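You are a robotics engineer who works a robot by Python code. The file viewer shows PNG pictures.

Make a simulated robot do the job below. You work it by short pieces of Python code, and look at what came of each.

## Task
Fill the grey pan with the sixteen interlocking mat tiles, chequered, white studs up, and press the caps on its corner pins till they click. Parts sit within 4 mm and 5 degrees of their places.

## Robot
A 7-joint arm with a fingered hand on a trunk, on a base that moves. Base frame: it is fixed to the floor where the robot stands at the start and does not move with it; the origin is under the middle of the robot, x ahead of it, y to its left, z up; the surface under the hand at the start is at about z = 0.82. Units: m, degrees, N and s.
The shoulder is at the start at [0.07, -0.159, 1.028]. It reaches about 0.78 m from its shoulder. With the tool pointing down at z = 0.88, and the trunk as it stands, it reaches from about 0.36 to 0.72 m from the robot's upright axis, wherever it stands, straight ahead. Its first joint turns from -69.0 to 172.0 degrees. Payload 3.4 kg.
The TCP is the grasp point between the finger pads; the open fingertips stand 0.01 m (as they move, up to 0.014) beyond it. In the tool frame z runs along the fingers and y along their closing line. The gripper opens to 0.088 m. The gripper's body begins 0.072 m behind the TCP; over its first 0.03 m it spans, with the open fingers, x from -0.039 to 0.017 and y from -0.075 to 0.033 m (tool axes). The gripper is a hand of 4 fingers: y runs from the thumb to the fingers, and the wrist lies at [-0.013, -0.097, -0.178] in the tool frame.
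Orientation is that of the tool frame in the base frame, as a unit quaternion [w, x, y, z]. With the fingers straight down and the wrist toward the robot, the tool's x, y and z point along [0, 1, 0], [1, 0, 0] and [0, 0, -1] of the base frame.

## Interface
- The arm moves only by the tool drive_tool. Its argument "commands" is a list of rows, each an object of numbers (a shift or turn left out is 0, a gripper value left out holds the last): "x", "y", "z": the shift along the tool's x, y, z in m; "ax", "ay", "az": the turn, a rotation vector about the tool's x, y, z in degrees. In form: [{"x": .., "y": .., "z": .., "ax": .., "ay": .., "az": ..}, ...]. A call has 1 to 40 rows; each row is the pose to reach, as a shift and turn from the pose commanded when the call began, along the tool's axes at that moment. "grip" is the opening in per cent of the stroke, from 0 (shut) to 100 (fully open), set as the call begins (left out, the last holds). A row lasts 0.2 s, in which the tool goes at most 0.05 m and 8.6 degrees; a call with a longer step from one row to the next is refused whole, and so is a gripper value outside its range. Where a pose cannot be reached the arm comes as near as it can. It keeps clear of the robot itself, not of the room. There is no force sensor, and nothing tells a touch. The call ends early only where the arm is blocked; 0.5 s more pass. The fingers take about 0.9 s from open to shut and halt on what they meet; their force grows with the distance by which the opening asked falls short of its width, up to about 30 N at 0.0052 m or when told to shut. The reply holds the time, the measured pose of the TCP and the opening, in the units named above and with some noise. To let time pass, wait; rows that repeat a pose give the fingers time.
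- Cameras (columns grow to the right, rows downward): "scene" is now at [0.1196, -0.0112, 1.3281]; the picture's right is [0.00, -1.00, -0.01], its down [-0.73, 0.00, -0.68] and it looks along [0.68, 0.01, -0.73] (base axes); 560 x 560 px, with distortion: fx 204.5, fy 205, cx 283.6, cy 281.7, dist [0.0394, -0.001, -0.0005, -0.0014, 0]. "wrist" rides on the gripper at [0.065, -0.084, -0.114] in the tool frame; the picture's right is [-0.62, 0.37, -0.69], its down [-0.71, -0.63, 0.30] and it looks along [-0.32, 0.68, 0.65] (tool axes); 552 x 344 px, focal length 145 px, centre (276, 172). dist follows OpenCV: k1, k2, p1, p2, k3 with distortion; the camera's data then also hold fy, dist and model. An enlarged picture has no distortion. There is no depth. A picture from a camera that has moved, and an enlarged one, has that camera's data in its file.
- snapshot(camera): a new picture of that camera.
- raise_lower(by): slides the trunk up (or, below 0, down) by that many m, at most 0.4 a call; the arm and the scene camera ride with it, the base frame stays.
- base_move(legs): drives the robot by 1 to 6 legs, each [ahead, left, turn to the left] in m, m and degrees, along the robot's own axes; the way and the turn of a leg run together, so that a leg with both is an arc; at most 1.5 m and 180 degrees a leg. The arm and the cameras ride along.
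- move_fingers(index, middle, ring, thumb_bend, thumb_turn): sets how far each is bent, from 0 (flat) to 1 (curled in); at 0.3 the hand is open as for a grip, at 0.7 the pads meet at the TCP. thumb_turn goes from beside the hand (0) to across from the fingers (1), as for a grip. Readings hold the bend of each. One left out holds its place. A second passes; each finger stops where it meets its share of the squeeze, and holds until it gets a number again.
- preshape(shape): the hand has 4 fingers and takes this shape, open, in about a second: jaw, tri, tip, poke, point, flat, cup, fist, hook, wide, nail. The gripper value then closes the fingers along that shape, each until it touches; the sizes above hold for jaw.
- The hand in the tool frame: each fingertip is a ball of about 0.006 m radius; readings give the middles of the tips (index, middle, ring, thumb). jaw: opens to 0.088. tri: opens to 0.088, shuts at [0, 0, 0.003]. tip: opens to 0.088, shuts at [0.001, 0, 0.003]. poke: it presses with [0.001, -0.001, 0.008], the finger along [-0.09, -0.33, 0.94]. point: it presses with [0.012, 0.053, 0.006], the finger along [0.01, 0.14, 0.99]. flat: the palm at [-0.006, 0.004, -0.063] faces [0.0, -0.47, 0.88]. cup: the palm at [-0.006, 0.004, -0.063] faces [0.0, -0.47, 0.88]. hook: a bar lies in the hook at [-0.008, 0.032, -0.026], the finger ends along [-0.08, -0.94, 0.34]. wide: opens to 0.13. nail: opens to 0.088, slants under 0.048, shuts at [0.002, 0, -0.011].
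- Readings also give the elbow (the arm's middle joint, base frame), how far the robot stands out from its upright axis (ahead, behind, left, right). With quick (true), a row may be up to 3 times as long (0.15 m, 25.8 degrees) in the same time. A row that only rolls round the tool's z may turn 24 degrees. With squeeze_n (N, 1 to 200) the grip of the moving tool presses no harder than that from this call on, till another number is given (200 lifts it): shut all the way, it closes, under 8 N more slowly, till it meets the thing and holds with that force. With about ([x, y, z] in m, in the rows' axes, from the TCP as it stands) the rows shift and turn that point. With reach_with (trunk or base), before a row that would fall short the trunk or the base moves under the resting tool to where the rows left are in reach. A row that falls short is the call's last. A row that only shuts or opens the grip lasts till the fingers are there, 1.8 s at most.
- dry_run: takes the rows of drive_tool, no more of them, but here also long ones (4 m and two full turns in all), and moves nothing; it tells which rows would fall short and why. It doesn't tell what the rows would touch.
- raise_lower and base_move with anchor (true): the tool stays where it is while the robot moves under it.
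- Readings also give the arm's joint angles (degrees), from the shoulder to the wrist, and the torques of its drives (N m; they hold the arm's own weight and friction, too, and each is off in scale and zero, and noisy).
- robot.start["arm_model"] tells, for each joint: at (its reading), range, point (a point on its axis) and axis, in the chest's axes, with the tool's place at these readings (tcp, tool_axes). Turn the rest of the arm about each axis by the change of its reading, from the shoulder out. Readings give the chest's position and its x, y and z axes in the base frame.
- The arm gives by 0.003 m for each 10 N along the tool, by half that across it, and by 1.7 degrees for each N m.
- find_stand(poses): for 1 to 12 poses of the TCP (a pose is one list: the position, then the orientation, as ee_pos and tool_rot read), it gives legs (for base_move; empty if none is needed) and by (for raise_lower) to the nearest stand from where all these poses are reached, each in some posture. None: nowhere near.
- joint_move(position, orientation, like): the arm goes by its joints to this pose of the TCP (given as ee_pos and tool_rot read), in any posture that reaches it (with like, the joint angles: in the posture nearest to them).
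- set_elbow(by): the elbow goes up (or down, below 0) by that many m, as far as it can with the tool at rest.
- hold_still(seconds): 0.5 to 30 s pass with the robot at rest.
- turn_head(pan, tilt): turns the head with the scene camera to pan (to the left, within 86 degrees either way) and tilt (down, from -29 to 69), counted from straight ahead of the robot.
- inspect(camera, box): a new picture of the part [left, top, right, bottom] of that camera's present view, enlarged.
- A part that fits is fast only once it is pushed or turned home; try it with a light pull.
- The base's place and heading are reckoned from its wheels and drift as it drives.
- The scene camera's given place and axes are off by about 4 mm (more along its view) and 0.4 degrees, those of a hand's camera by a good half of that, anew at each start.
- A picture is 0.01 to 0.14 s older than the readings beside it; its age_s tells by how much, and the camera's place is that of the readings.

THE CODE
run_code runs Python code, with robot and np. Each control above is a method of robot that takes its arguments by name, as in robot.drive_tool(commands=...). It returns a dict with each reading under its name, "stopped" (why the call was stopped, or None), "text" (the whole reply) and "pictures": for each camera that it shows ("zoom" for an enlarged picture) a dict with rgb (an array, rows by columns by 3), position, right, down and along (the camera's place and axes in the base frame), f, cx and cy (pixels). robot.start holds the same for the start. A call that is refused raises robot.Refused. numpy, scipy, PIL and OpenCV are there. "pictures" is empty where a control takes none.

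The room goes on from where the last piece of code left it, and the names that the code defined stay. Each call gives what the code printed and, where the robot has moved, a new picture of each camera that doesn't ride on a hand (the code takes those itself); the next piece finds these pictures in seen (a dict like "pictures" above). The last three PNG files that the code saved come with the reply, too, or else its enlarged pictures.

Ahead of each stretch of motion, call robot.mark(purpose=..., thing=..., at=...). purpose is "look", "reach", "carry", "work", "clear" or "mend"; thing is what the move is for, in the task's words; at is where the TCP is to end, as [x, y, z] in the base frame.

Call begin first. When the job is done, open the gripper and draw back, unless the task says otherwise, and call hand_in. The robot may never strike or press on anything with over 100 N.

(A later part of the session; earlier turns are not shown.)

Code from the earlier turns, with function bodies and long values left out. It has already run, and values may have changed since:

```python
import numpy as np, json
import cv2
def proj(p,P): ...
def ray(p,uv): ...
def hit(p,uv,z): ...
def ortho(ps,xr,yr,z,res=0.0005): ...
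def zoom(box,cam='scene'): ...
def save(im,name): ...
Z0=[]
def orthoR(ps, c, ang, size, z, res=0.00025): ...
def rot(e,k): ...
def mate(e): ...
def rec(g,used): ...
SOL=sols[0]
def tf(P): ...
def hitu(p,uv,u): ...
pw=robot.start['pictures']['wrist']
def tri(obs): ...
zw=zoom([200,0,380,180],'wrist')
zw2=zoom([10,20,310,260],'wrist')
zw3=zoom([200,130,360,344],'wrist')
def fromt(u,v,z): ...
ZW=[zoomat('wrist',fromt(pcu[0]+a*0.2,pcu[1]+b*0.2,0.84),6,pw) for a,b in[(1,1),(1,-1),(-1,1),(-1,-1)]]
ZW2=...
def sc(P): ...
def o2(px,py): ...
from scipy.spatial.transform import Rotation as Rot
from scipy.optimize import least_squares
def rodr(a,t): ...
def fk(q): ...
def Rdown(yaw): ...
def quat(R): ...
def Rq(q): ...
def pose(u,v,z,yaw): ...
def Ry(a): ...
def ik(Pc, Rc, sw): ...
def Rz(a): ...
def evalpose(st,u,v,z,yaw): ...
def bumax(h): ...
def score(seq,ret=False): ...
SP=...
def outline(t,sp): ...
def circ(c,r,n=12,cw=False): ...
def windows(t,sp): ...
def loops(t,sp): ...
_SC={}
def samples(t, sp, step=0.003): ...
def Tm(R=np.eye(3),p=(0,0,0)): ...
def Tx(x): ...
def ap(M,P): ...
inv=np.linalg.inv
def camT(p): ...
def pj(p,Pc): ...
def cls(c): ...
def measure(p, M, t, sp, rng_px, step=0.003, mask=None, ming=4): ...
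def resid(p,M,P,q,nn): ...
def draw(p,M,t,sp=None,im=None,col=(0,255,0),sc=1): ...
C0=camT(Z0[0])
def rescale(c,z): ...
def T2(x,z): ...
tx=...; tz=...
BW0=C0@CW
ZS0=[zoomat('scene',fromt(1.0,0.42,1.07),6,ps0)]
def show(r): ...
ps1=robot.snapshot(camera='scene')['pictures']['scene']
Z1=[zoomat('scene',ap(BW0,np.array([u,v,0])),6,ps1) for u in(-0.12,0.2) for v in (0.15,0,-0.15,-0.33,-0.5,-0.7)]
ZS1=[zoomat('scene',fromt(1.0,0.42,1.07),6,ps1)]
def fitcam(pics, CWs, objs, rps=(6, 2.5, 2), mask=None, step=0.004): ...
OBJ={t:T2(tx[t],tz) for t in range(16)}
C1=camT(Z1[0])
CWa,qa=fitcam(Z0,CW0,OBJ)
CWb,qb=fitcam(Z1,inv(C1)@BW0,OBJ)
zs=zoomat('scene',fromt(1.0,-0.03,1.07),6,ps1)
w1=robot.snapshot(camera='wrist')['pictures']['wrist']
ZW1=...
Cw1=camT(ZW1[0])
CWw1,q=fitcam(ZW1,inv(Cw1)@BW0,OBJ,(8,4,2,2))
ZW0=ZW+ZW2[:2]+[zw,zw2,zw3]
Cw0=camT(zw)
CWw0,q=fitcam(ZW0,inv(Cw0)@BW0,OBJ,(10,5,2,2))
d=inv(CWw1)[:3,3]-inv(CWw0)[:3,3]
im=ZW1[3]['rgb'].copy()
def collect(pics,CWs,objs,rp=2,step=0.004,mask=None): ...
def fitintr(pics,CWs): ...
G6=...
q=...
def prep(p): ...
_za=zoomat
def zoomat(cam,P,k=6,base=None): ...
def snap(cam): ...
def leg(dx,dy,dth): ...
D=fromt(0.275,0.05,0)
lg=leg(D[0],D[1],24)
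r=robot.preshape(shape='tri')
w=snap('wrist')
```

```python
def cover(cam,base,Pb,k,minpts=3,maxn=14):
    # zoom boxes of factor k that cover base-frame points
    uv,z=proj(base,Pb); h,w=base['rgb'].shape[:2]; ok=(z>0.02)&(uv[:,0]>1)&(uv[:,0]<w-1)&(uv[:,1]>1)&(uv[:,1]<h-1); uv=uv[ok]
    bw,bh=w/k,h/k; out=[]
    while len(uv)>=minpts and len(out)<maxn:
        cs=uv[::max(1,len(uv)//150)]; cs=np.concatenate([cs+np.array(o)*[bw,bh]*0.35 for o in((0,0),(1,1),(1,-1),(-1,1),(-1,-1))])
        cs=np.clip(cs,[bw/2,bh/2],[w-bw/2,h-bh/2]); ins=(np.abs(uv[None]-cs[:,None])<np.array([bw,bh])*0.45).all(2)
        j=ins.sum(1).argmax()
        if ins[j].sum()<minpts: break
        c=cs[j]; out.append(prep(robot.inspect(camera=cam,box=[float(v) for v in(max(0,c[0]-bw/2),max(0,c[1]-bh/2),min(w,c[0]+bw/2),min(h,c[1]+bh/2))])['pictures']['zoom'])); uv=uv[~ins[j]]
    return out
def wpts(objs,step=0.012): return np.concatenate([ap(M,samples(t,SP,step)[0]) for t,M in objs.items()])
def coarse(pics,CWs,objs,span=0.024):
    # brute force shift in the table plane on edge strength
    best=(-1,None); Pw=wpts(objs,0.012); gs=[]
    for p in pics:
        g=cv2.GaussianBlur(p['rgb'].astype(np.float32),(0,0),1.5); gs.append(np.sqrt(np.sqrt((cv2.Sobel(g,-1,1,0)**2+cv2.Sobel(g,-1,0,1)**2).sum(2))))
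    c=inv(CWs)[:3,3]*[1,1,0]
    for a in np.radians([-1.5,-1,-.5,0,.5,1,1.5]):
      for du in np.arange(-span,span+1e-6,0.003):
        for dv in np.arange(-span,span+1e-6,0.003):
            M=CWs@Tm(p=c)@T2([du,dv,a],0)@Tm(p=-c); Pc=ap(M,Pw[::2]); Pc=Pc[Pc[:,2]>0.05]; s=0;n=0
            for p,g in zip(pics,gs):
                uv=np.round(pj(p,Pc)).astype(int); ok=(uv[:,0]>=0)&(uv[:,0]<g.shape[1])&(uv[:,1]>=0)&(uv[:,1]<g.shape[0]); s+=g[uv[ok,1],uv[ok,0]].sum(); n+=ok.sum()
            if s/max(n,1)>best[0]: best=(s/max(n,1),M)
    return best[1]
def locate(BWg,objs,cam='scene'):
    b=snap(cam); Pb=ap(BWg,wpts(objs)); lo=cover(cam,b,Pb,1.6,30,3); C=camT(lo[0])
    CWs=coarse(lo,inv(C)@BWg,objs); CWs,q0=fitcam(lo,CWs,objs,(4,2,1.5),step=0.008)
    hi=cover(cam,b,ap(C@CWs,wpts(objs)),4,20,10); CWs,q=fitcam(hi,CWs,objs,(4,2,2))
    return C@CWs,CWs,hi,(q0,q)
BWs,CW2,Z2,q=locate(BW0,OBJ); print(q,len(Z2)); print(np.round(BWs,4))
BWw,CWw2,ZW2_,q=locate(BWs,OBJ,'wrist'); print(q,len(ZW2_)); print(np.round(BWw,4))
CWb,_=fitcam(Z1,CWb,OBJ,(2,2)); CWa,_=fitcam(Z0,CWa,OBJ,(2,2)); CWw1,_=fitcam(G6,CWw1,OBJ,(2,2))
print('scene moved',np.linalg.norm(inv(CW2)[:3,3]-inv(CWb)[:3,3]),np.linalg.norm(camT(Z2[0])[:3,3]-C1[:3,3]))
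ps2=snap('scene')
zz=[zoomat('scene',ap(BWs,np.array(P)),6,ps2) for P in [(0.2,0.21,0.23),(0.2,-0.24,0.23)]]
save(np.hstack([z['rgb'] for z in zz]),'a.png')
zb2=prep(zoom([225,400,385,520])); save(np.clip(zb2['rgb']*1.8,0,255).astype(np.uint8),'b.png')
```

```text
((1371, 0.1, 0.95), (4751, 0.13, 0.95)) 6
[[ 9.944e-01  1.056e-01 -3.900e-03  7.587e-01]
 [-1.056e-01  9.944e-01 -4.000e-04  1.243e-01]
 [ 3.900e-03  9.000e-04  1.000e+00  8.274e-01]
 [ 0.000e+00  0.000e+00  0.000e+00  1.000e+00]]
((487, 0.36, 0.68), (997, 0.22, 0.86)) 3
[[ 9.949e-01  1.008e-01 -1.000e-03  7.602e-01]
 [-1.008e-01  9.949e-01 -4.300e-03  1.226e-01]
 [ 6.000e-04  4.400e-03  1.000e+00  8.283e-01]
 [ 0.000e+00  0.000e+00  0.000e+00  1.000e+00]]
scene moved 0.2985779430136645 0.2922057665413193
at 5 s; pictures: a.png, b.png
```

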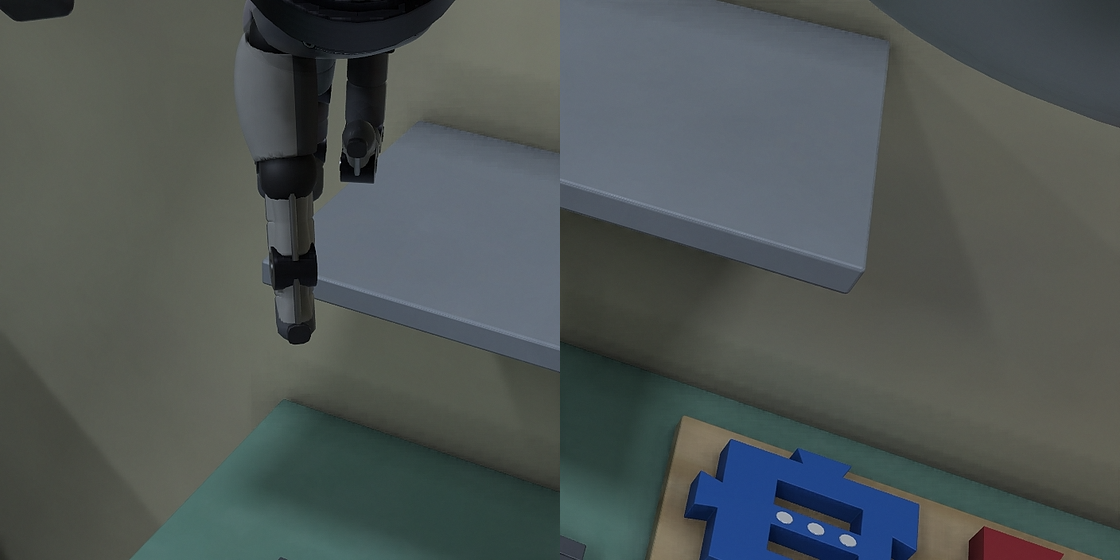

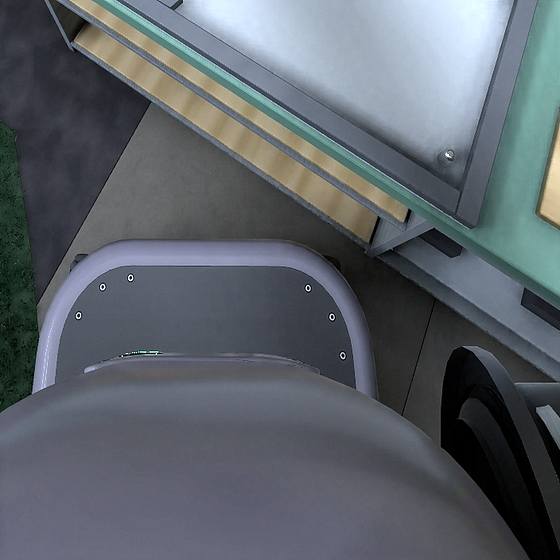

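```python
sc_=0.1/0.102
for k in SP: SP[k]=float(SP[k])*sc_
SP['h']=0.0496; SP['th']=0.013
tx[:,:2]*=sc_; tz*=sc_; _SC.clear()
def rs(M): M=M.copy(); M[:3,3]*=sc_; return M
CWa,CWb,CW2,CWw1,CWw2=[rs(M) for M in (CWa,CWb,CW2,CWw1,CWw2)]
OBJ={t:T2(tx[t],tz) for t in range(16)}; OBJ['pan']=np.eye(4)
BWs=camT(Z2[0])@CW2; BWw=camT(ZW2_[0])@CWw2; print(np.round(BWs[:3,3],4),np.round(BWw[:3,3],4))
def wp(p,CW): 
    q=dict(p); M=inv(CW); q.update(position=M[:3,3],right=M[:3,0],down=M[:3,1],along=M[:3,2]); return q
for p in ZS0+ZS1: prep(p)
print('shelf LL',tri([(wp(ZS0[0],CWa),np.array([248,333])),(wp(ZS1[0],CWb),np.array([252,335])),(wp(zz[0],CW2),np.array([263,279]))]))
print('shelf back',tri([(wp(ZS0[0],CWa),np.array([355,214])),(wp(ZS1[0],CWb),np.array([345,207])),(wp(zz[0],CW2),np.array([421,122]))]))
prep(zs); print('shelf LR',tri([(wp(zs,CWb),np.array([293,336])),(wp(zz[1],CW2),np.array([847-560,293]))]))
print('shelf back R',tri([(wp(zs,CWb),np.array([296,200])),(wp(zz[1],CW2),np.array([888-560,42]))]))
print('cabinet foot',hit(wp(zb2,CW2),[[370,256],[70,50]],-0.838), 'wheel',hit(wp(zb2,CW2),[[333,258],[338,268]],-0.79))
# tool pose from readings
def toolT(r): return Tm(Rq(r['tool_rot']),r['ee_pos'])
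LAST=r
print(np.round(inv(toolT(r))@camT(ZW2_[0]),4)); print(np.round(inv(toolT(robot.start))@camT(pw),4))
from scipy.spatial.transform import Slerp
def rowsto(C,Ts):
    out=[]
    for T in Ts:
        D=inv(C)@T; rv=np.degrees(Rot.from_matrix(D[:3,:3]).as_rotvec())
        out.append(dict(x=float(D[0,3]),y=float(D[1,3]),z=float(D[2,3]),ax=float(rv[0]),ay=float(rv[1]),az=float(rv[2])))
    return out
def seg(A,B_,n,ease=True):
    s=np.arange(1,n+1)/n
    if ease: s=0.5*s+0.5*(3*s**2-2*s**3)
    rv=Rot.from_matrix(A[:3,:3].T@B_[:3,:3]).as_rotvec()
    return [Tm(A[:3,:3]@Rot.from_rotvec(rv*a).as_matrix(),A[:3,3]*(1-a)+B_[:3,3]*a) for a in s]
def nrows(A,B_,vmax=0.047,wmax=8.2):
    return int(np.ceil(1.25*max(np.linalg.norm(A[:3,3]-B_[:3,3])/vmax,np.degrees(Rot.from_matrix(A[:3,:3].T@B_[:3,:3]).magnitude())/wmax,0.1)))
def level(BW):
    a=np.degrees(np.arctan2(BW[1,0],BW[0,0])); return Tm(Rz(a),BW[:3,3])
BW=level(BWw); CMD=toolT(r)
tgt=BW@Tm(Rdown(-90),(tx[6][0],tx[6][1],tz+0.035))
Ts=seg(CMD,tgt,nrows(CMD,tgt)); print(len(Ts))
d=robot.dry_run(commands=rowsto(CMD,Ts)); print(d)
```

```text
[0.7517 0.1231 0.8391] [0.7588 0.1251 0.8377]
shelf LL (array([0.20504601, 0.22137989, 0.21494004]), [array([-0.4,  0.6]), array([-0.1, -0.9]), array([0.3, 0.5])])
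shelf back (array([0.39535201, 0.21343404, 0.23216432]), [array([-1.8,  0.4]), array([ 0.2, -0.6]), array([1.7, 0.5])])
shelf LR (array([ 0.19982194, -0.2399896 ,  0.21738718]), [array([-0.3,  0.3]), array([ 0.7, -0.2])])
shelf back R (array([ 0.4037659 , -0.24043654,  0.22952118]), [array([-1. ,  1.2]), array([ 2.3, -1.2])])
cabinet foot [[-0.14616099 -0.25534314 -0.838     ]
 [-0.14900717  0.31444392 -0.838     ]] wheel [[-0.18237544 -0.20423202 -0.79      ]
 [-0.1891109  -0.21509389 -0.79      ]]
[[-0.6179 -0.7159 -0.3251  0.0652]
 [ 0.3683 -0.6288  0.6848 -0.0841]
 [-0.6947  0.3034  0.6522 -0.1136]
 [ 0.      0.      0.      1.    ]]
[[-0.6188 -0.7153 -0.3246  0.0653]
 [ 0.3677 -0.6289  0.685  -0.085 ]
 [-0.6942  0.3045  0.6522 -0.1135]
 [ 0.      0.      0.      1.    ]]
21
{'stopped': None, 'text': 'every row is in reach\nfingertips at the last pose, as now bent (base frame): [[0.854, -0.518, 0.88], [0.84, -0.518, 0.879], [0.832, -0.46, 0.924], [0.857, -0.419, 0.88]]', 'every row is in reach': '', 'fingertips at the last pose, as now bent (base frame)': [[0.854, -0.518, 0.88], [0.84, -0.518, 0.879], [0.832, -0.46, 0.924], [0.857, -0.419, 0.88]], 'pictures': {}}
at 5 s; pictures: scene
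```

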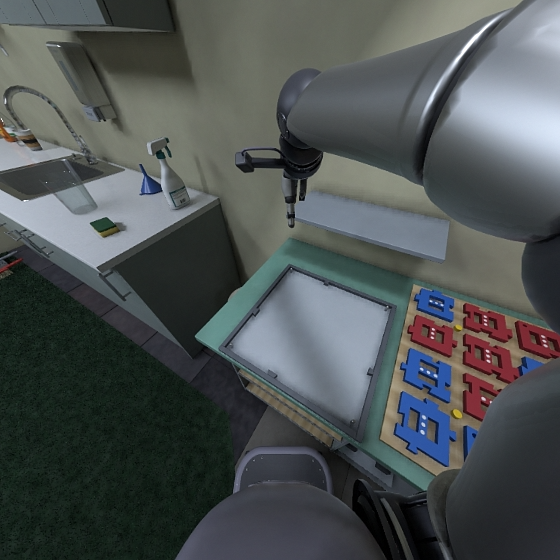

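```python
def drive(Ts,grip=None,sq=None,verbose=True):
    global CMD,LAST
    kw={}
    if grip is not None: kw['grip']=float(grip)
    if sq is not None: kw['squeeze_n']=float(sq)
    r=robot.drive_tool(commands=rowsto(CMD,Ts),**kw); LAST=r; CMD=Ts[-1].copy()
    e=inv(CMD)@toolT(r)
    if verbose: print('t',r['t'],'stop',r['stopped'],'err',np.round((np.array(r['ee_pos'])-CMD[:3,3])*1000,1),np.round(np.degrees(Rot.from_matrix(e[:3,:3]).as_rotvec()),2),'w',r['grip_width'],'q',np.round(r['joint angles']).astype(int).tolist(),'chest z',r['chest position'][2])
    return r
def mark(purpose,thing,T): robot.mark(purpose=purpose,thing=thing,at=[float(x) for x in (T[:3,3] if np.ndim(T)==2 else T)])
mark('reach','blue corner tile',BW@Tm(p=(tx[6][0],tx[6][1],tz)))
r=drive(Ts,grip=28); print(r['text'])
w=snap('wrist'); save(cv2.resize(w['rgb'],None,fx=2,fy=2,interpolation=cv2.INTER_CUBIC),'w.png')
z=zoomat('wrist',CMD[:3,3]-[0,0,0.01],2.5,w); save(cv2.resize(z['rgb'],None,fx=2,fy=2,interpolation=cv2.INTER_CUBIC),'a.png')
z2=zoomat('scene',CMD[:3,3],5); save(z2['rgb'],'b.png')
```

```text
t 10.8 stop None err [-0.1  1.1  0.4] [0.   0.   0.06] w 0.0264 q [136, 86, 27, 64, -118, -82, 103] chest z 1.1213
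t: 10.8
ee_pos: [0.8509, -0.4689, 0.8808]
tool_rot: [0.0, 0.999, -0.051, 0.0]
grip_width: 0.0264
shape: tri
bend: [0.6, 0.59, 0.95, 0.58, 1.0]
fingertips: [[0.0069, 0.0178, 0.0028], [-0.0063, 0.0175, 0.0034], [-0.0204, -0.0058, -0.0471], [0.0006, -0.0186, 0.0021]]
joint angles: [136.4, 86.1, 27.3, 64.1, -117.9, -82.5, 102.7]
joint torques: [6.64, -8.33, 5.34, -0.41, -0.43, -0.18, -0.04]
elbow: [0.5601, -0.328, 1.1214]
joints allow a turn about the tool's z of: [30.0, -120.0]
trunk travel left (down, up): [-0.739, 0.101]
robot x, y, heading: [0.2759, 0.0253, 24.4]
stands out: [0.444, 0.259, 0.249, 0.727]
chest position: [0.2812, 0.0108, 1.1213]
chest axes: [[0.9106, 0.4133, 0.0036], [-0.4133, 0.9105, 0.0105], [0.0011, -0.0111, 0.9999]]
head pan, tilt: [0.1, 47.6]
at 11 s; pictures: scene, w.png, a.png, b.png
```

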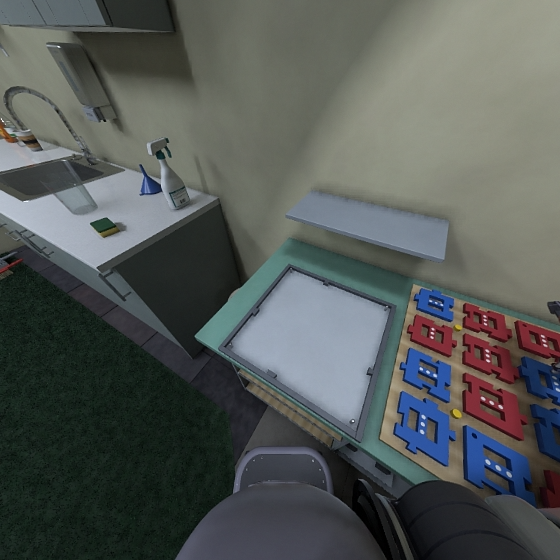

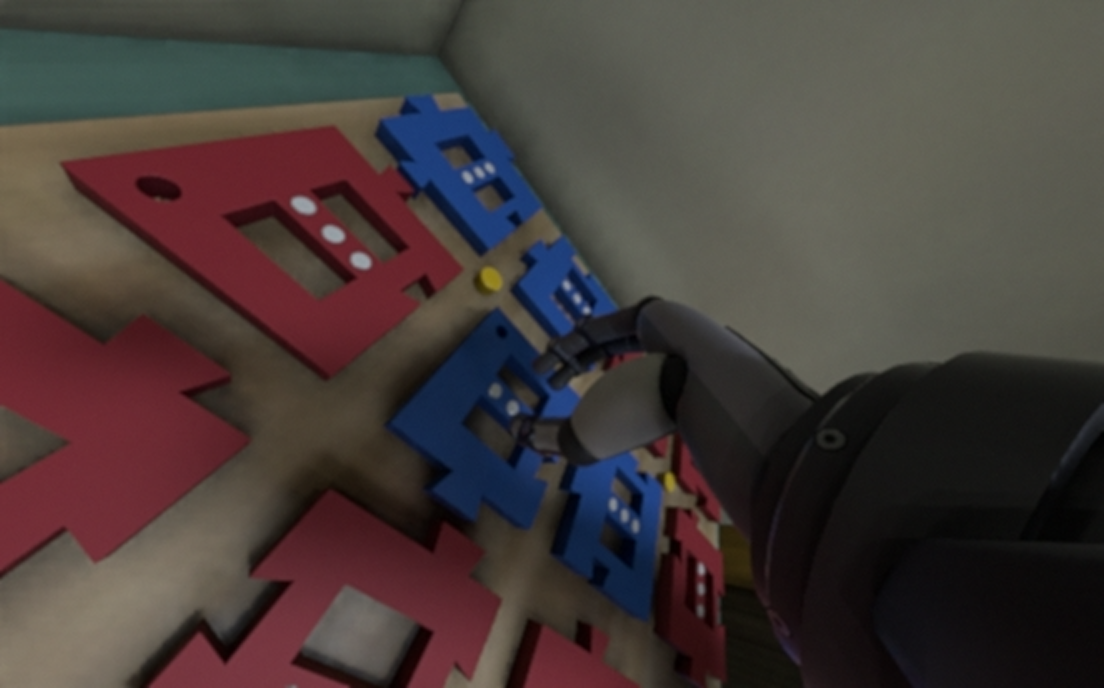

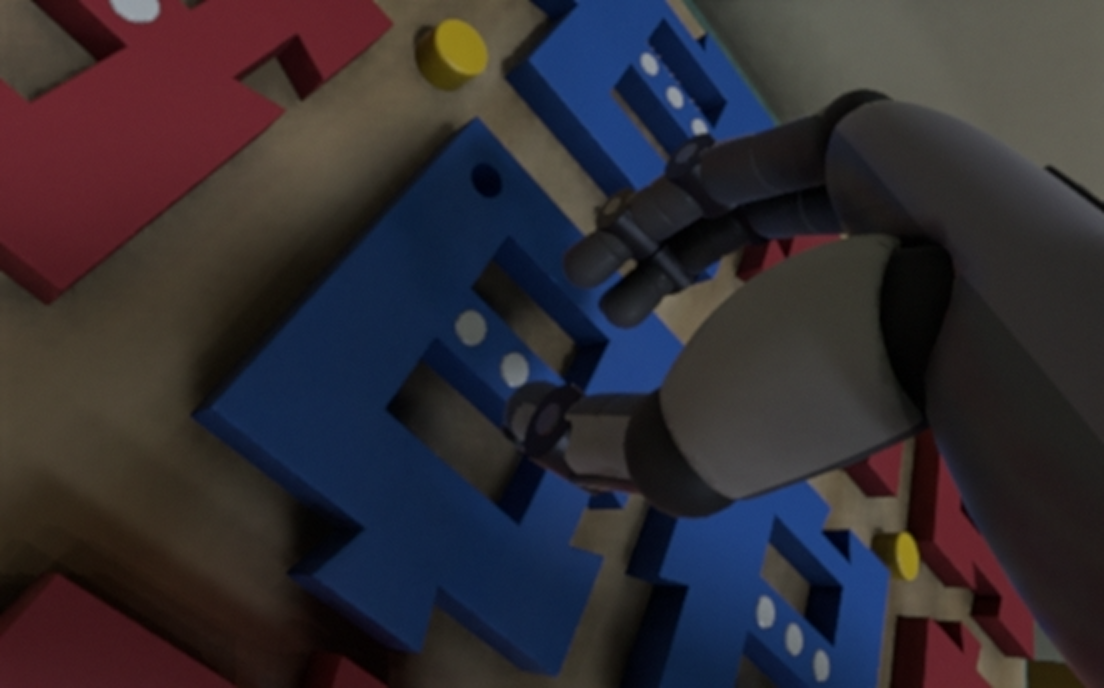

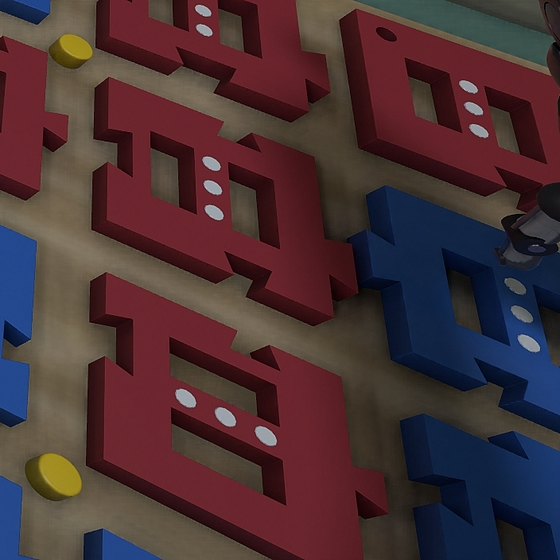

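```python
Xn=Tm(Rot.from_matrix(np.array([[-0.6185,-0.7155,-0.3248],[0.368,-0.6288,0.685],[-0.6944,0.304,0.6522]])).as_matrix(),(0.0652,-0.0844,-0.1136))
hp=np.array([(505,420),(528,408),(565,415),(590,385),(545,392),(526,362),(545,338),(590,312),(645,288),(735,320),(815,385),(860,365),(960,345),(1104,350),(1104,688),(790,688),(745,590),(742,520),(700,470),(672,440),(620,468),(575,472),(530,458)])/2
HM=np.zeros((344,552),np.uint8); cv2.fillPoly(HM,[np.round(hp).astype(np.int32)],1); HM=cv2.dilate(HM,np.ones((3,3),np.uint8))>0
def handmask(p,Pc,uv):
    u=np.clip(np.round(145.3*Pc[:,0]/Pc[:,2]+275.5).astype(int),0,551); v=np.clip(np.round(145.3*Pc[:,1]/Pc[:,2]+171.5).astype(int),0,343)
    return HM[v,u]
def cls(c):
    r,g,b=c[...,0],c[...,1],c[...,2]
    red=(r>1.6*g)&(r>1.4*b)&(r>22); blue=(b>1.9*r)&(b>1.3*g)&(b>25)
    grey=(np.max(c,-1)<1.5*np.min(c,-1)+3)
    return {'r':red,'b':blue,'g':grey}
def visible(CWs,Pw,mask,maxd=0.4):
    Pc=ap(CWs,Pw); ok=(Pc[:,2]>0.03)&(np.linalg.norm(Pc,axis=1)<maxd); Pc=Pc[ok]; return Pw[ok][~mask(None,Pc,None)]
def wristfit(BWg,objs,k=3,maxn=9,mask=handmask,maxd=0.35):
    b=prep(snap('wrist')); C=camT(b); CWs=inv(C)@BWg
    CWs,q0=fitcam([b],CWs,objs,(7,4,2),mask=mask,step=0.006)
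    hi=cover('wrist',b,ap(C@CWs,visible(CWs,wpts(objs,0.006),mask,maxd)),k,12,maxn)
    CWs,q=fitcam(hi,CWs,objs,(4,2,2),mask=mask,step=0.003)
    return CWs,C,hi,(q0,q)
CWw3,Cw3,H3,q=wristfit(BWw,OBJ); print(q,len(H3)); print(np.round(Cw3@CWw3,4))
print('moved',np.linalg.norm(inv(CWw3)[:3,3]-inv(CWw2)[:3,3]),np.linalg.norm(Cw3[:3,3]-camT(ZW2_[0])[:3,3]))
print('tool in world',np.round(inv(CWw3)@inv(Xn),4),tx[6],tz)
zt=zoomat('wrist',CMD[:3,3],6,w); im=cv2.resize(zt['rgb'],None,fx=2,fy=2,interpolation=cv2.INTER_CUBIC); im=(255*(im/255.)**0.6).astype(np.uint8)
for f_ in r['fingertips']:
    Pc=ap(inv(Xn),np.array(f_)); uv=(pj(zt,Pc)+0.5)*2-0.5; cv2.circle(im,tuple(int(round(v)) for v in uv),int(2*zt['f']*0.006/Pc[2]),(0,255,0),1); print(uv,Pc)
save(im,'a.png')
```

```text
((837, 0.25, 0.81), (1811, 0.28, 0.82)) 6
[[ 9.948e-01  1.018e-01 -5.000e-04  7.510e-01]
 [-1.018e-01  9.948e-01  2.200e-03  1.213e-01]
 [ 8.000e-04 -2.100e-03  1.000e+00  8.352e-01]
 [ 0.000e+00  0.000e+00  0.000e+00  1.000e+00]]
moved 0.7509368956887339 0.7504416366380534
tool in world [[ 1.     -0.0025  0.0016  0.1595]
 [-0.0025 -1.      0.002  -0.5759]
 [ 0.0016 -0.002  -1.      0.0434]
 [ 0.      0.      0.      1.    ]] [ 1.51739702e-01 -5.82798922e-01  4.67208290e-04] 0.007692150805881945
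[548.98132118 181.99668827] [-0.00716639  0.01284301  0.16485263]
[629.53251932 279.39521281] [0.00046978 0.02265989 0.16932563]
[1121.87330474  492.81519519] [0.03568227 0.03204652 0.12500947]
[425.57284434 539.00260638] [-0.01617786  0.04002907  0.14151057]
at 11 s; pictures: a.png
```

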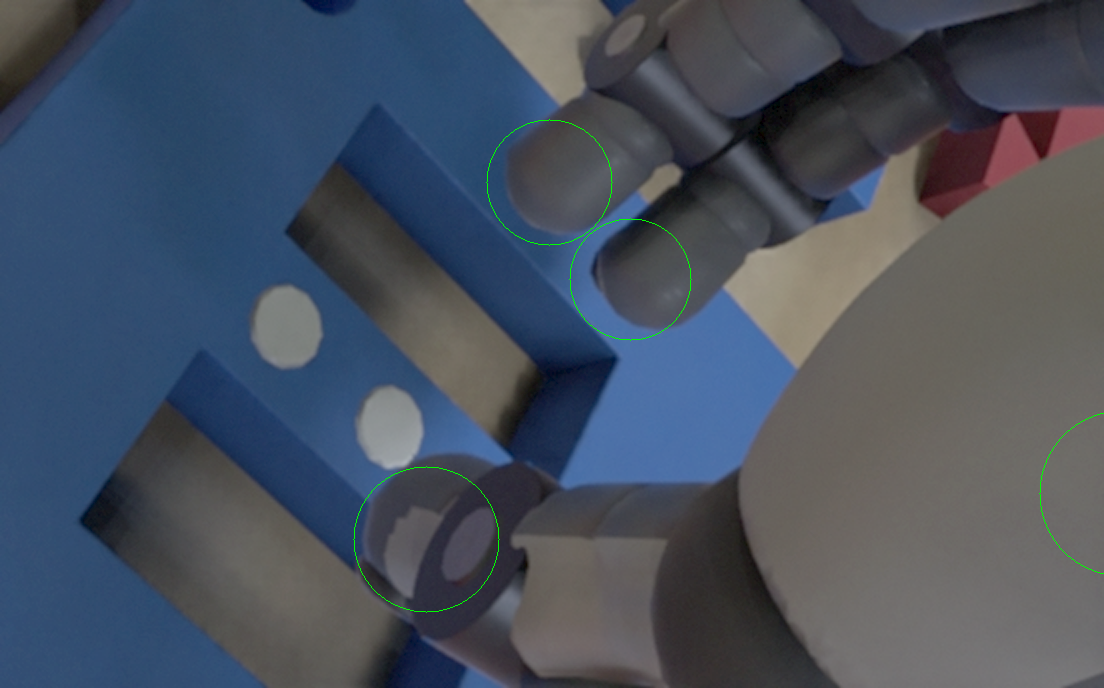

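```python
CWw0,_=fitcam(ZW+ZW2[:2],rs(CWw0),OBJ,(3,2,2),mask=None)
# (stand, cam, given pose, fitted world->camera, world point looked at, sig_p, sig_r deg)
CAL=[(0,'s',C0,CWa,(0,-0.3,0),.0006,.04),(0,'s',C1,CWb,(0,-0.3,0),.0006,.04),(1,'s',camT(Z2[0]),CW2,(0,-0.2,0),.0006,.04),
     (0,'w',Cw0,CWw0,(0,-0.1,0),.0012,.12),(0,'w',Cw1,CWw1,(0,-0.1,0),.0012,.12),(1,'w',camT(ZW2_[0]),CWw2,(0.1,-0.05,0),.0012,.15),(1,'w',Cw3,CWw3,(0.2,-0.58,0),.0007,.1)]
ps3=snap('scene'); Z3=cover('scene',ps3,ap(BWs,wpts(OBJ)),4,20,8); CW3,q=fitcam(Z3,CW2,OBJ,(5,2,2)); print(q)
CAL.append((1,'s',camT(Z3[0]),CW3,(0,-0.2,0),.0006,.04))
TIPS=[(zt,np.array(r['fingertips'][i]),(np.array(uv)+0.5)/2-0.5) for i,uv in((0,(563,177)),(1,(652,272)),(3,(435,527)))]
def calib(verbose=True):
    global Xw,Xs,BWS
    ns=max(c[0] for c in CAL)+1; init={}
    for c in CAL:
        if c[0] not in init: M=c[2]@c[3]; init[c[0]]=[M[0,3],M[1,3],np.arctan2(M[1,0],M[0,0])]
    def un(x): return Tx(x[:6]),Tx(x[6:12]),{s:T2(np.array(init[s])+x[13+3*s:16+3*s],0.836+x[12]) for s in init}
    def f(x,split=False):
        a,b,Bs=un(x); out=[]
        for s,cam,C,CWm,P,sp_,sr in CAL:
            M=C@(a if cam=='w' else b)@CWm; P=np.array(P,float)
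            out.append(np.r_[(ap(M,P)-ap(Bs[s],P))/sp_,np.degrees(Rot.from_matrix(M[:3,:3]@Bs[s][:3,:3].T).as_rotvec())/sr])
        if split: return out
        for p,tp,uv in TIPS: out.append((pj(p,ap(inv(Xn@a),tp))-uv)/3.5)
        out.append(x[:3]/0.003); out.append(x[3:6]/0.005); out.append(x[6:9]/0.006); out.append(x[9:12]/0.008); out.append(x[13:]/1.)
        return np.concatenate(out)
    o=least_squares(f,np.zeros(13+3*ns),x_scale=1e-3,loss='soft_l1',f_scale=2); Xw,Xs,BWS=un(o.x)
    if verbose:
        cov=np.linalg.pinv(o.jac.T@o.jac); sd=np.sqrt(np.diag(cov))
        print('Xw',np.round(o.x[:6]*1000,2),np.round(sd[:6]*1000,2),'in tool',np.round(Xn[:3,:3]@o.x[:3]*1000,2));print('Xs',np.round(o.x[6:12]*1000,2),'z',round(0.836+o.x[12],4),round(sd[12],4))
        for c,e in list(zip(CAL,f(o.x,True)))[-10:]: print(c[0],c[1],np.round(e[:3]*c[5]*1000,1),np.round(e[3:]*c[6],2))
calib()
print('tool in world',np.round(inv(CWw3)@inv(Xn@Xw),4),tx[6],tz); print(np.round(inv(BWS[1])@toolT(r),4))
```

```text
(5091, 0.12, 0.96)
Xw [-1.23 -0.44 -2.56 -5.19  0.1  -0.  ] [0.49 0.41 1.71 2.21 1.4  2.04] in tool [ 1.9  -1.93 -0.95]
Xs [ 0.94 -4.39  3.29 -3.78 -1.33  0.62] z 0.838 0.0014
0 s [-0.1 -0.1 -0.1] [-0.01  0.    0.  ]
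0 s [-0.1 -0.1 -0.3] [-0. -0. -0.]
1 s [-0.   0.1  0.2] [0.01 0.   0.  ]
0 w [-0.4  0.3  0.6] [0.02 0.   0.03]
0 w [1.1 0.3 0.4] [ 0.05 -0.02 -0.02]
1 w [ 0.2 -0.   0.8] [0.07 0.06 0.05]
1 w [-0.1 -0.2 -0.7] [ 0.07  0.06 -0.01]
1 s [0.  0.1 0.2] [ 0.01 -0.01 -0.  ]
tool in world [[ 1.      0.0012  0.0035  0.1581]
 [ 0.0012 -1.     -0.0012 -0.5784]
 [ 0.0035  0.0012 -1.      0.0426]
 [ 0.      0.      0.      1.    ]] [ 1.51739702e-01 -5.82798922e-01  4.67208290e-04] 0.007692150805881945
[[ 1.      0.0034  0.      0.1581]
 [ 0.0034 -1.      0.     -0.5799]
 [ 0.      0.     -1.      0.0428]
 [ 0.      0.      0.      1.    ]]
at 11 s; pictures: 138_zoom.png, 139_zoom.png, 140_zoom.png
```

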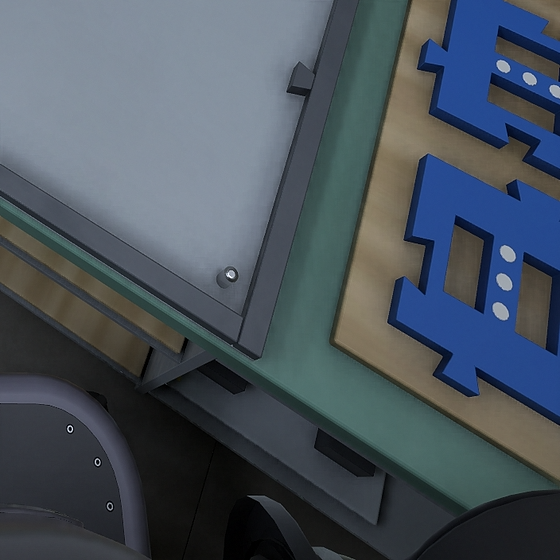

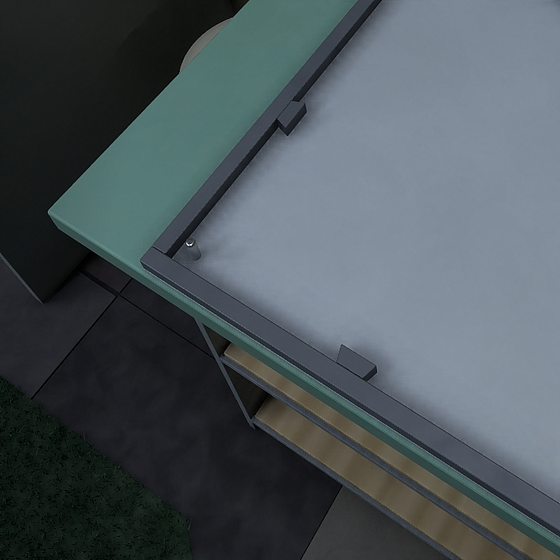

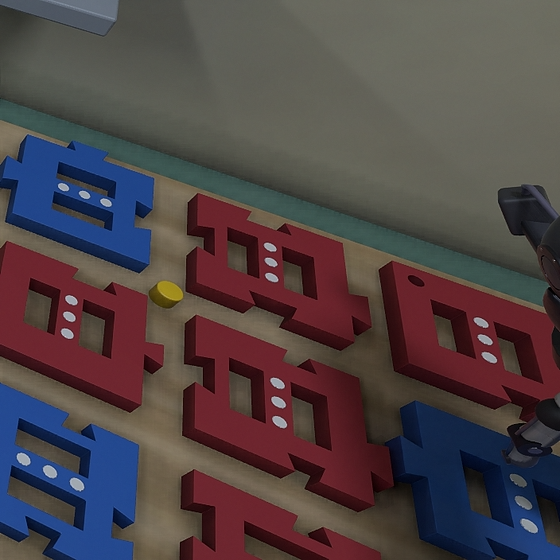

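```python
def gam(im,g=0.6,s=2): return (255*(cv2.resize(im,None,fx=s,fy=s,interpolation=cv2.INTER_CUBIC)/255.)**g).astype(np.uint8)
def tipview(CWs,WT_,r,base):
    z=zoomat('scene',r['ee_pos'],6,base); im=gam(z['rgb'],0.55,4); us=[]
    for i in (0,1,3):
        Pc=ap(CWs@WT_,np.array(r['fingertips'][i])); uv=(pj(z,Pc)+0.5)*4-0.5; us.append(uv)
        cv2.ellipse(im,(tuple(uv),(8*z['f']*0.006/Pc[2]*np.hypot(1,np.hypot(*(Pc[:2]/Pc[2]))),8*z['f']*0.006/Pc[2]),np.degrees(np.arctan2(Pc[1],Pc[0]))),(0,255,0),1)
    c=np.clip(np.mean(us,0).astype(int),400,2240-400); print('mm/px',Pc[2]/z['f']/4*1000)
    return im[c[1]-400:c[1]+400,c[0]-400:c[0]+400]
WT3=inv(CWw3)@inv(Xn@Xw)
save(tipview(CW3,WT3,r,ps3),'a.png')
```

```text
mm/px 0.10335541730885134
at 11 s; pictures: a.png
```

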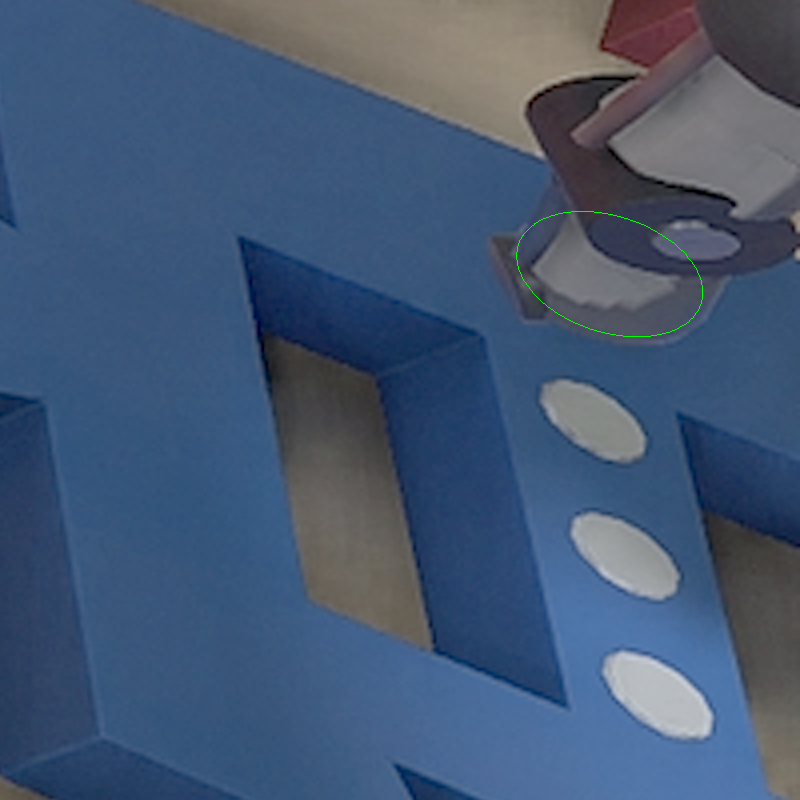

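```python
def up(T,dz): T=T.copy(); T[2,3]+=dz; return T
def w2c(WTnow,WTgoal): return CMD@inv(WTnow)@WTgoal
goal=Tm(Rdown(-90),(tx[6][0],tx[6][1],tz-0.0018))
A_=w2c(WT3,up(goal,0.015)); B_=w2c(WT3,goal)
r=drive(seg(CMD,A_,2)+seg(A_,B_,2))
CWw4,Cw4,H4,q=wristfit(BWS[1]@inv(Tm()),{k:OBJ[k] for k in OBJ if k!='pan'}) if False else wristfit(camT(snap('wrist'))@Xw@inv(camT(snap('wrist')))@BWS[1] if False else camT(snap('wrist'))@inv(Xw)@inv(camT(snap('wrist')))@BWS[1],OBJ)
WT4=inv(CWw4)@inv(Xn@Xw); print(q,np.round((WT4[:3,3]-goal[:3,3])*1000,2))
w=snap('wrist'); zt2=zoomat('wrist',CMD[:3,3],5,w); save(gam(zt2['rgb']),'a.png')
ps=snap('scene'); save(tipview(CW3,WT4,r,ps),'b.png')
```

```text
t 12.1 stop None err [1.1 2.9 2.8] [-0.52  0.34 -0.  ] w 0.0264 q [130, 85, 24, 63, -114, -76, 107] chest z 1.122
((758, 0.32, 0.81), (1802, 0.3, 0.81)) [-0.15  0.68  2.42]
mm/px 0.10727128711558452
at 12 s; pictures: scene, a.png, b.png
```

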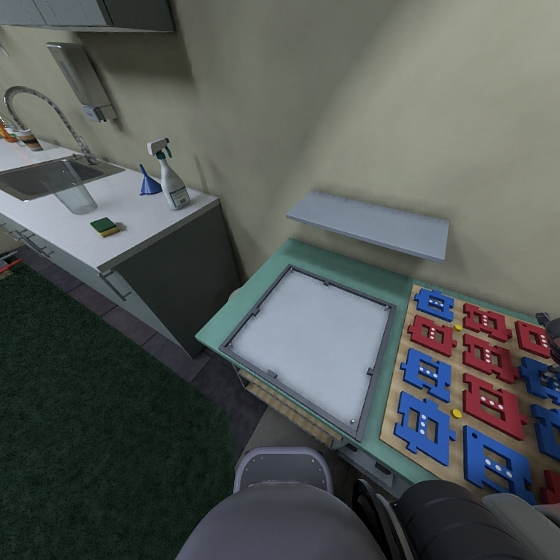

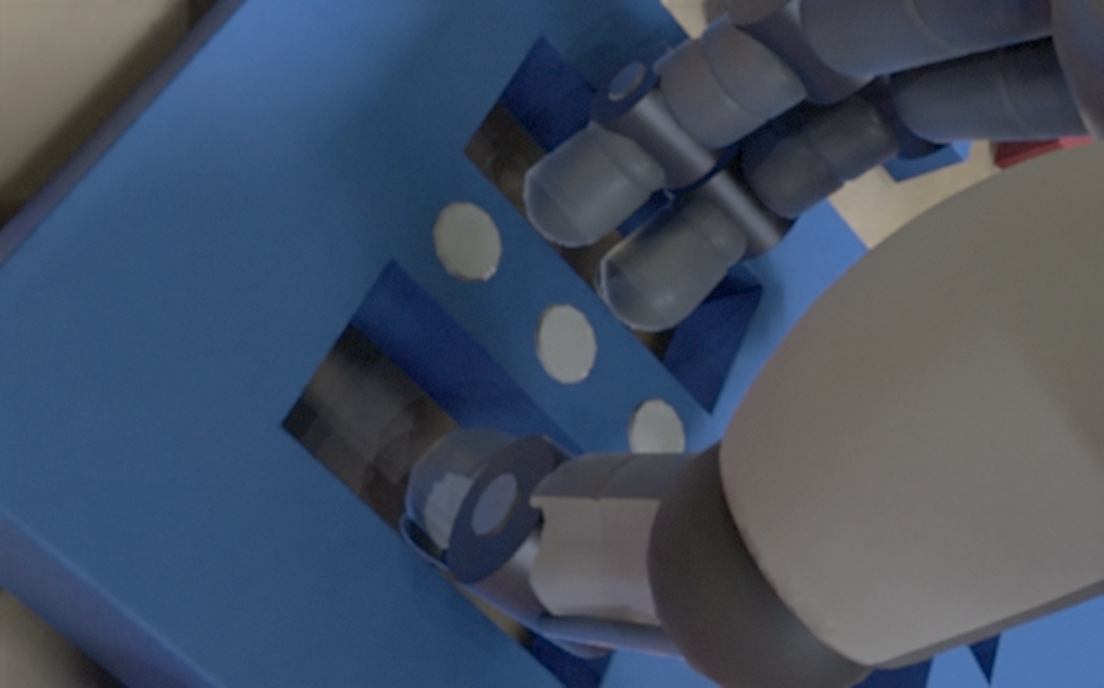

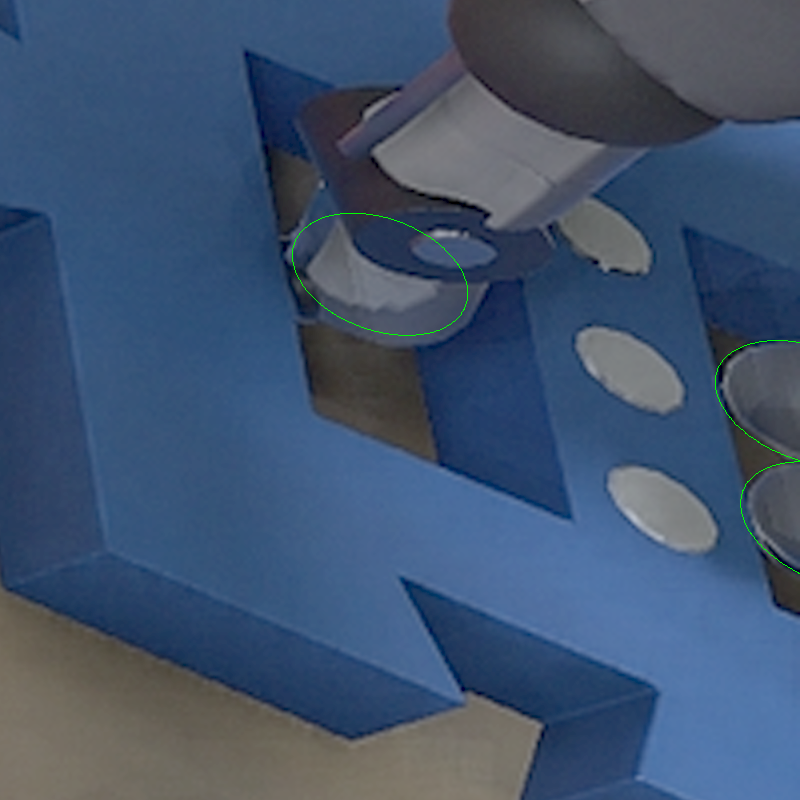

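```python
print(r['text'])
def jac(r):
    q=np.array(r['joint angles']); p,R,pts,axs=fk(q); return np.cross(axs,p-pts),axs
print(np.round(jac(r)[0],3))
print(np.round(WT4,4))
```

```text
t: 12.1
ee_pos: [0.8452, -0.4708, 0.8465]
tool_rot: [0.004, 0.999, -0.051, 0.001]
grip_width: 0.0264
shape: tri
bend: [0.6, 0.6, 0.95, 0.58, 1.0]
fingertips: [[0.0069, 0.0178, 0.0028], [-0.0069, 0.0178, 0.0032], [-0.0204, -0.0058, -0.0471], [0.0006, -0.0186, 0.0021]]
joint angles: [130.4, 84.6, 24.0, 63.3, -113.9, -75.8, 106.6]
joint torques: [4.35, -5.96, 3.48, -0.99, 0.35, 0.06, -0.07]
elbow: [0.5674, -0.3288, 1.1222]
joints allow a turn about the tool's z of: [30.0, -120.0]
trunk travel left (down, up): [-0.739, 0.101]
robot x, y, heading: [0.2759, 0.0253, 24.4]
stands out: [0.437, 0.259, 0.249, 0.727]
chest position: [0.2825, 0.0118, 1.122]
chest axes: [[0.9106, 0.4133, 0.0038], [-0.4134, 0.9105, 0.0095], [0.0004, -0.0103, 0.9999]]
head pan, tilt: [0.1, 47.6]
[[ 0.271  0.002  0.239]
 [-0.397 -0.012 -0.332]
 [ 0.301  0.036  0.201]
 [ 0.191  0.292 -0.124]
 [ 0.038  0.161 -0.096]
 [ 0.195 -0.047 -0.019]
 [ 0.021 -0.023  0.008]]
[[ 1.      0.0013  0.0055  0.1516]
 [ 0.0013 -1.     -0.0068 -0.5821]
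 [ 0.0055  0.0068 -1.      0.0083]
 [ 0.      0.      0.      1.    ]]
at 12 s; pictures: none, as the robot has not moved
```

```python
def wfit(objs,BWg=None,**kw):
    C=camT(snap('wrist')); BWg=BWS[STAND] if BWg is None else BWg
    CWs,C,H,q=wristfit(C@inv(Xw)@inv(C)@BWg,objs,**kw); return CWs,inv(CWs)@inv(Xn@Xw),H,q
STAND=1
r=drive([up(CMD,0.0026)],grip=0,sq=12); print(r['text'])
rest={k:OBJ[k] for k in OBJ if k!=6}
CWw5,WT5,H5,q=wfit(rest); print(q,np.round((WT5[:3,3]-goal[:3,3])*1000,2))
w=snap('wrist'); zt2=zoomat('wrist',CMD[:3,3],5,w); save(gam(zt2['rgb']),'a.png')
ps=snap('scene'); save(tipview(CW3,WT5,r,ps),'b.png')
```

```text
t 12.9 stop None err [ 1.1  1.7 -0.6] [-0.19 -0.02 -0.01] w 0.0141 q [131, 85, 24, 63, -114, -76, 106] chest z 1.1206
t: 12.9
ee_pos: [0.8452, -0.472, 0.8457]
tool_rot: [0.001, 0.999, -0.051, -0.002]
grip_width: 0.0141
shape: tri
bend: [0.64, 0.64, 0.95, 0.63, 1.0]
fingertips: [[0.0073, 0.0126, 0.0029], [-0.0065, 0.0121, 0.0039], [-0.0204, -0.0058, -0.0471], [0.0004, -0.0146, 0.0027]]
joint angles: [131.0, 84.9, 24.2, 63.4, -114.0, -76.3, 106.0]
joint torques: [5.96, -8.48, 5.09, -0.8, 0.05, 0.02, -0.09]
elbow: [0.5695, -0.3289, 1.1198]
joints allow a turn about the tool's z of: [30.0, -120.0]
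trunk travel left (down, up): [-0.739, 0.101]
robot x, y, heading: [0.2759, 0.0253, 24.4]
stands out: [0.436, 0.259, 0.249, 0.723]
chest position: [0.2818, 0.0112, 1.1206]
chest axes: [[0.9107, 0.4131, 0.0036], [-0.4132, 0.9106, 0.0106], [0.0011, -0.0112, 0.9999]]
head pan, tilt: [0.1, 47.6]
((664, 0.31, 0.8), (1671, 0.29, 0.82)) [-0.63 -0.07  2.52]
mm/px 0.10684093728909579
at 13 s; pictures: scene, a.png, b.png
```

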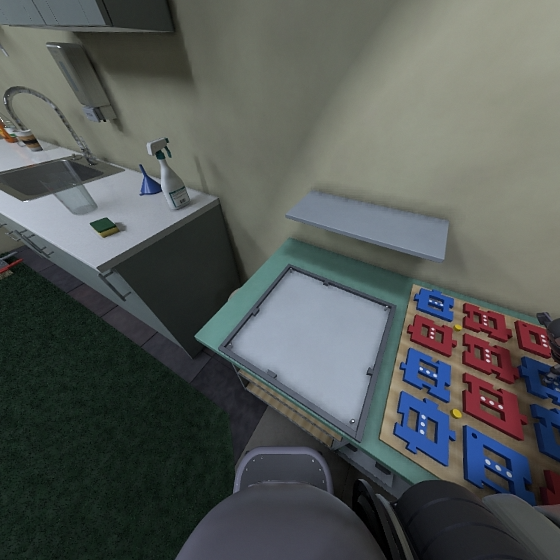

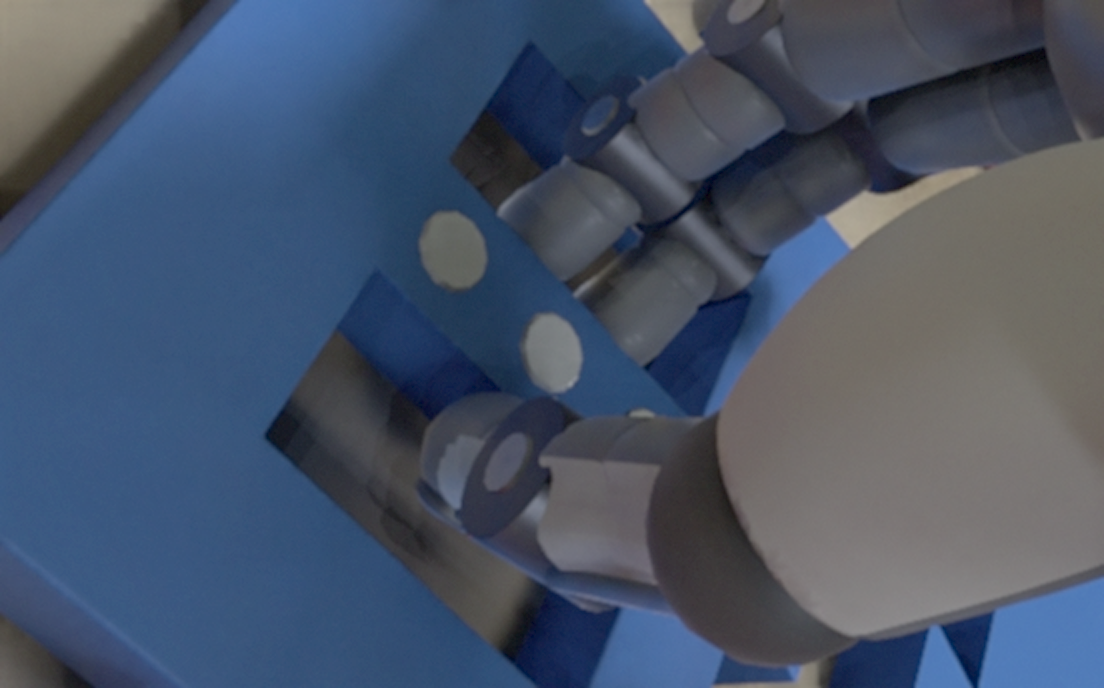

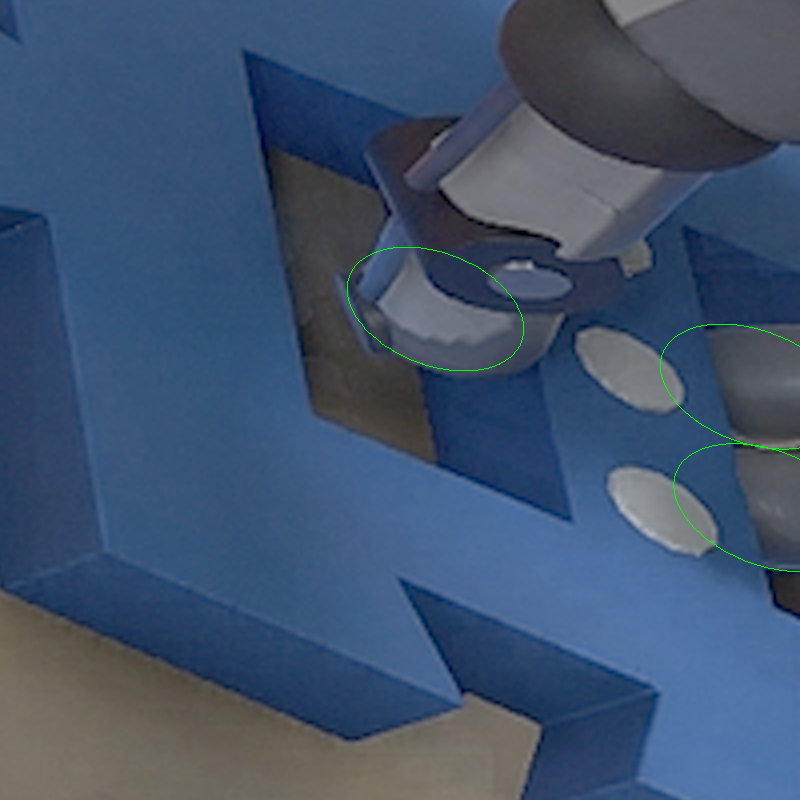

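```python
def cellT(i,z=0.):
    r_,c_=divmod(i,4); t,k=SOL[i]; return Tm(Rz(-90*k),((1.5-r_)*0.1,(1.5-c_)*0.1,z))
CELL={t:i for i,(t,k) in enumerate(SOL)}
def fitobj(pics,M,t,rps=(6,3,2),mask=handmask,step=0.002):
    for rp in rps:
        obs=[]
        for p in pics:
            I,q,nn=measure(p,M,t,SP,rp,step,mask,ming=2.5)
            if len(I)>2: obs.append((p,samples(t,SP,step)[0][I],q,nn))
        f=lambda x:np.concatenate([resid(p,M@Tx(x),P,q,nn) for p,P,q,nn in obs])
        o=least_squares(f,np.zeros(6),loss='cauchy',f_scale=max(0.4,rp/6),x_scale=[1e-3]*3+[1e-2]*3,max_nfev=30); M=M@Tx(o.x)
    return M,(len(o.fun),round(float(np.median(np.abs(o.fun))),2),round(float((np.abs(o.fun)<0.8).mean()),2))
def p6(M,ref=np.eye(4)):
    return np.r_[np.round((M[:3,3]-ref[:3,3])*1000,2),np.round(np.degrees(Rot.from_matrix(M[:3,:3]@ref[:3,:3].T).as_rotvec()),2)]
def heldfit(t,Mg,k=4):
    b=prep(snap('wrist')); C=camT(b)
    lo=cover('wrist',b,ap(C@Mg,samples(t,SP,0.006)[0]),2,8,2); M,q0=fitobj(lo,Mg,t,(8,4,2))
    Pc=ap(M,samples(t,SP,0.003)[0]); Pc=Pc[~handmask(None,Pc,None)]
    hi=cover('wrist',b,ap(C,Pc),k,8,5); M,q=fitobj(hi,M,t,(4,2,2)); return M,hi,q
G5,_,q=heldfit(6,CWw5@OBJ[6]); print('on tray',q,p6(inv(CWw5)@G5,OBJ[6]))
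mark('carry','blue corner tile',BWS[1]@cellT(CELL[6]))
r=drive(seg(CMD,up(CMD,0.04),3)); print(r['fingertips'],r['chest axes'][2])
G6_,HH,q=heldfit(6,G5); print('in hand',q,p6(Xn@Xw@G6_,Xn@Xw@G5)); print(np.round(Xn@Xw@G6_,4))
w=snap('wrist'); z=zoomat('wrist',CMD[:3,3],2.5,w); im=gam(z['rgb']); draw(z,G6_,6,im=im,sc=2); save(im,'a.png')
```

```text
on tray (224, 0.17, 0.91) [-0.31 -0.05 -0.42  0.   -0.24  0.06]
t 14.1 stop None err [-0.4  1.7 -0.4] [ 0.16  0.19 -0.01] w 0.012 q [140, 90, 29, 66, -123, -86, 101] chest z 1.1206
[[0.0065, 0.0123, 0.0019], [-0.0076, 0.0115, 0.0038], [-0.0208, -0.0047, -0.0529], [0.0, -0.012, 0.002]] [0.0013, -0.0112, 0.9999]
in hand (233, 0.32, 0.76) [-0.2   0.68  1.03  0.14  0.14  1.47]
[[ 9.997e-01  2.490e-02 -5.400e-03  1.000e-04]
 [ 2.500e-02 -9.997e-01  3.400e-03  7.000e-04]
 [-5.300e-03 -3.500e-03 -1.000e+00  2.200e-03]
 [ 0.000e+00  0.000e+00  0.000e+00  1.000e+00]]
at 14 s; pictures: scene, a.png
```

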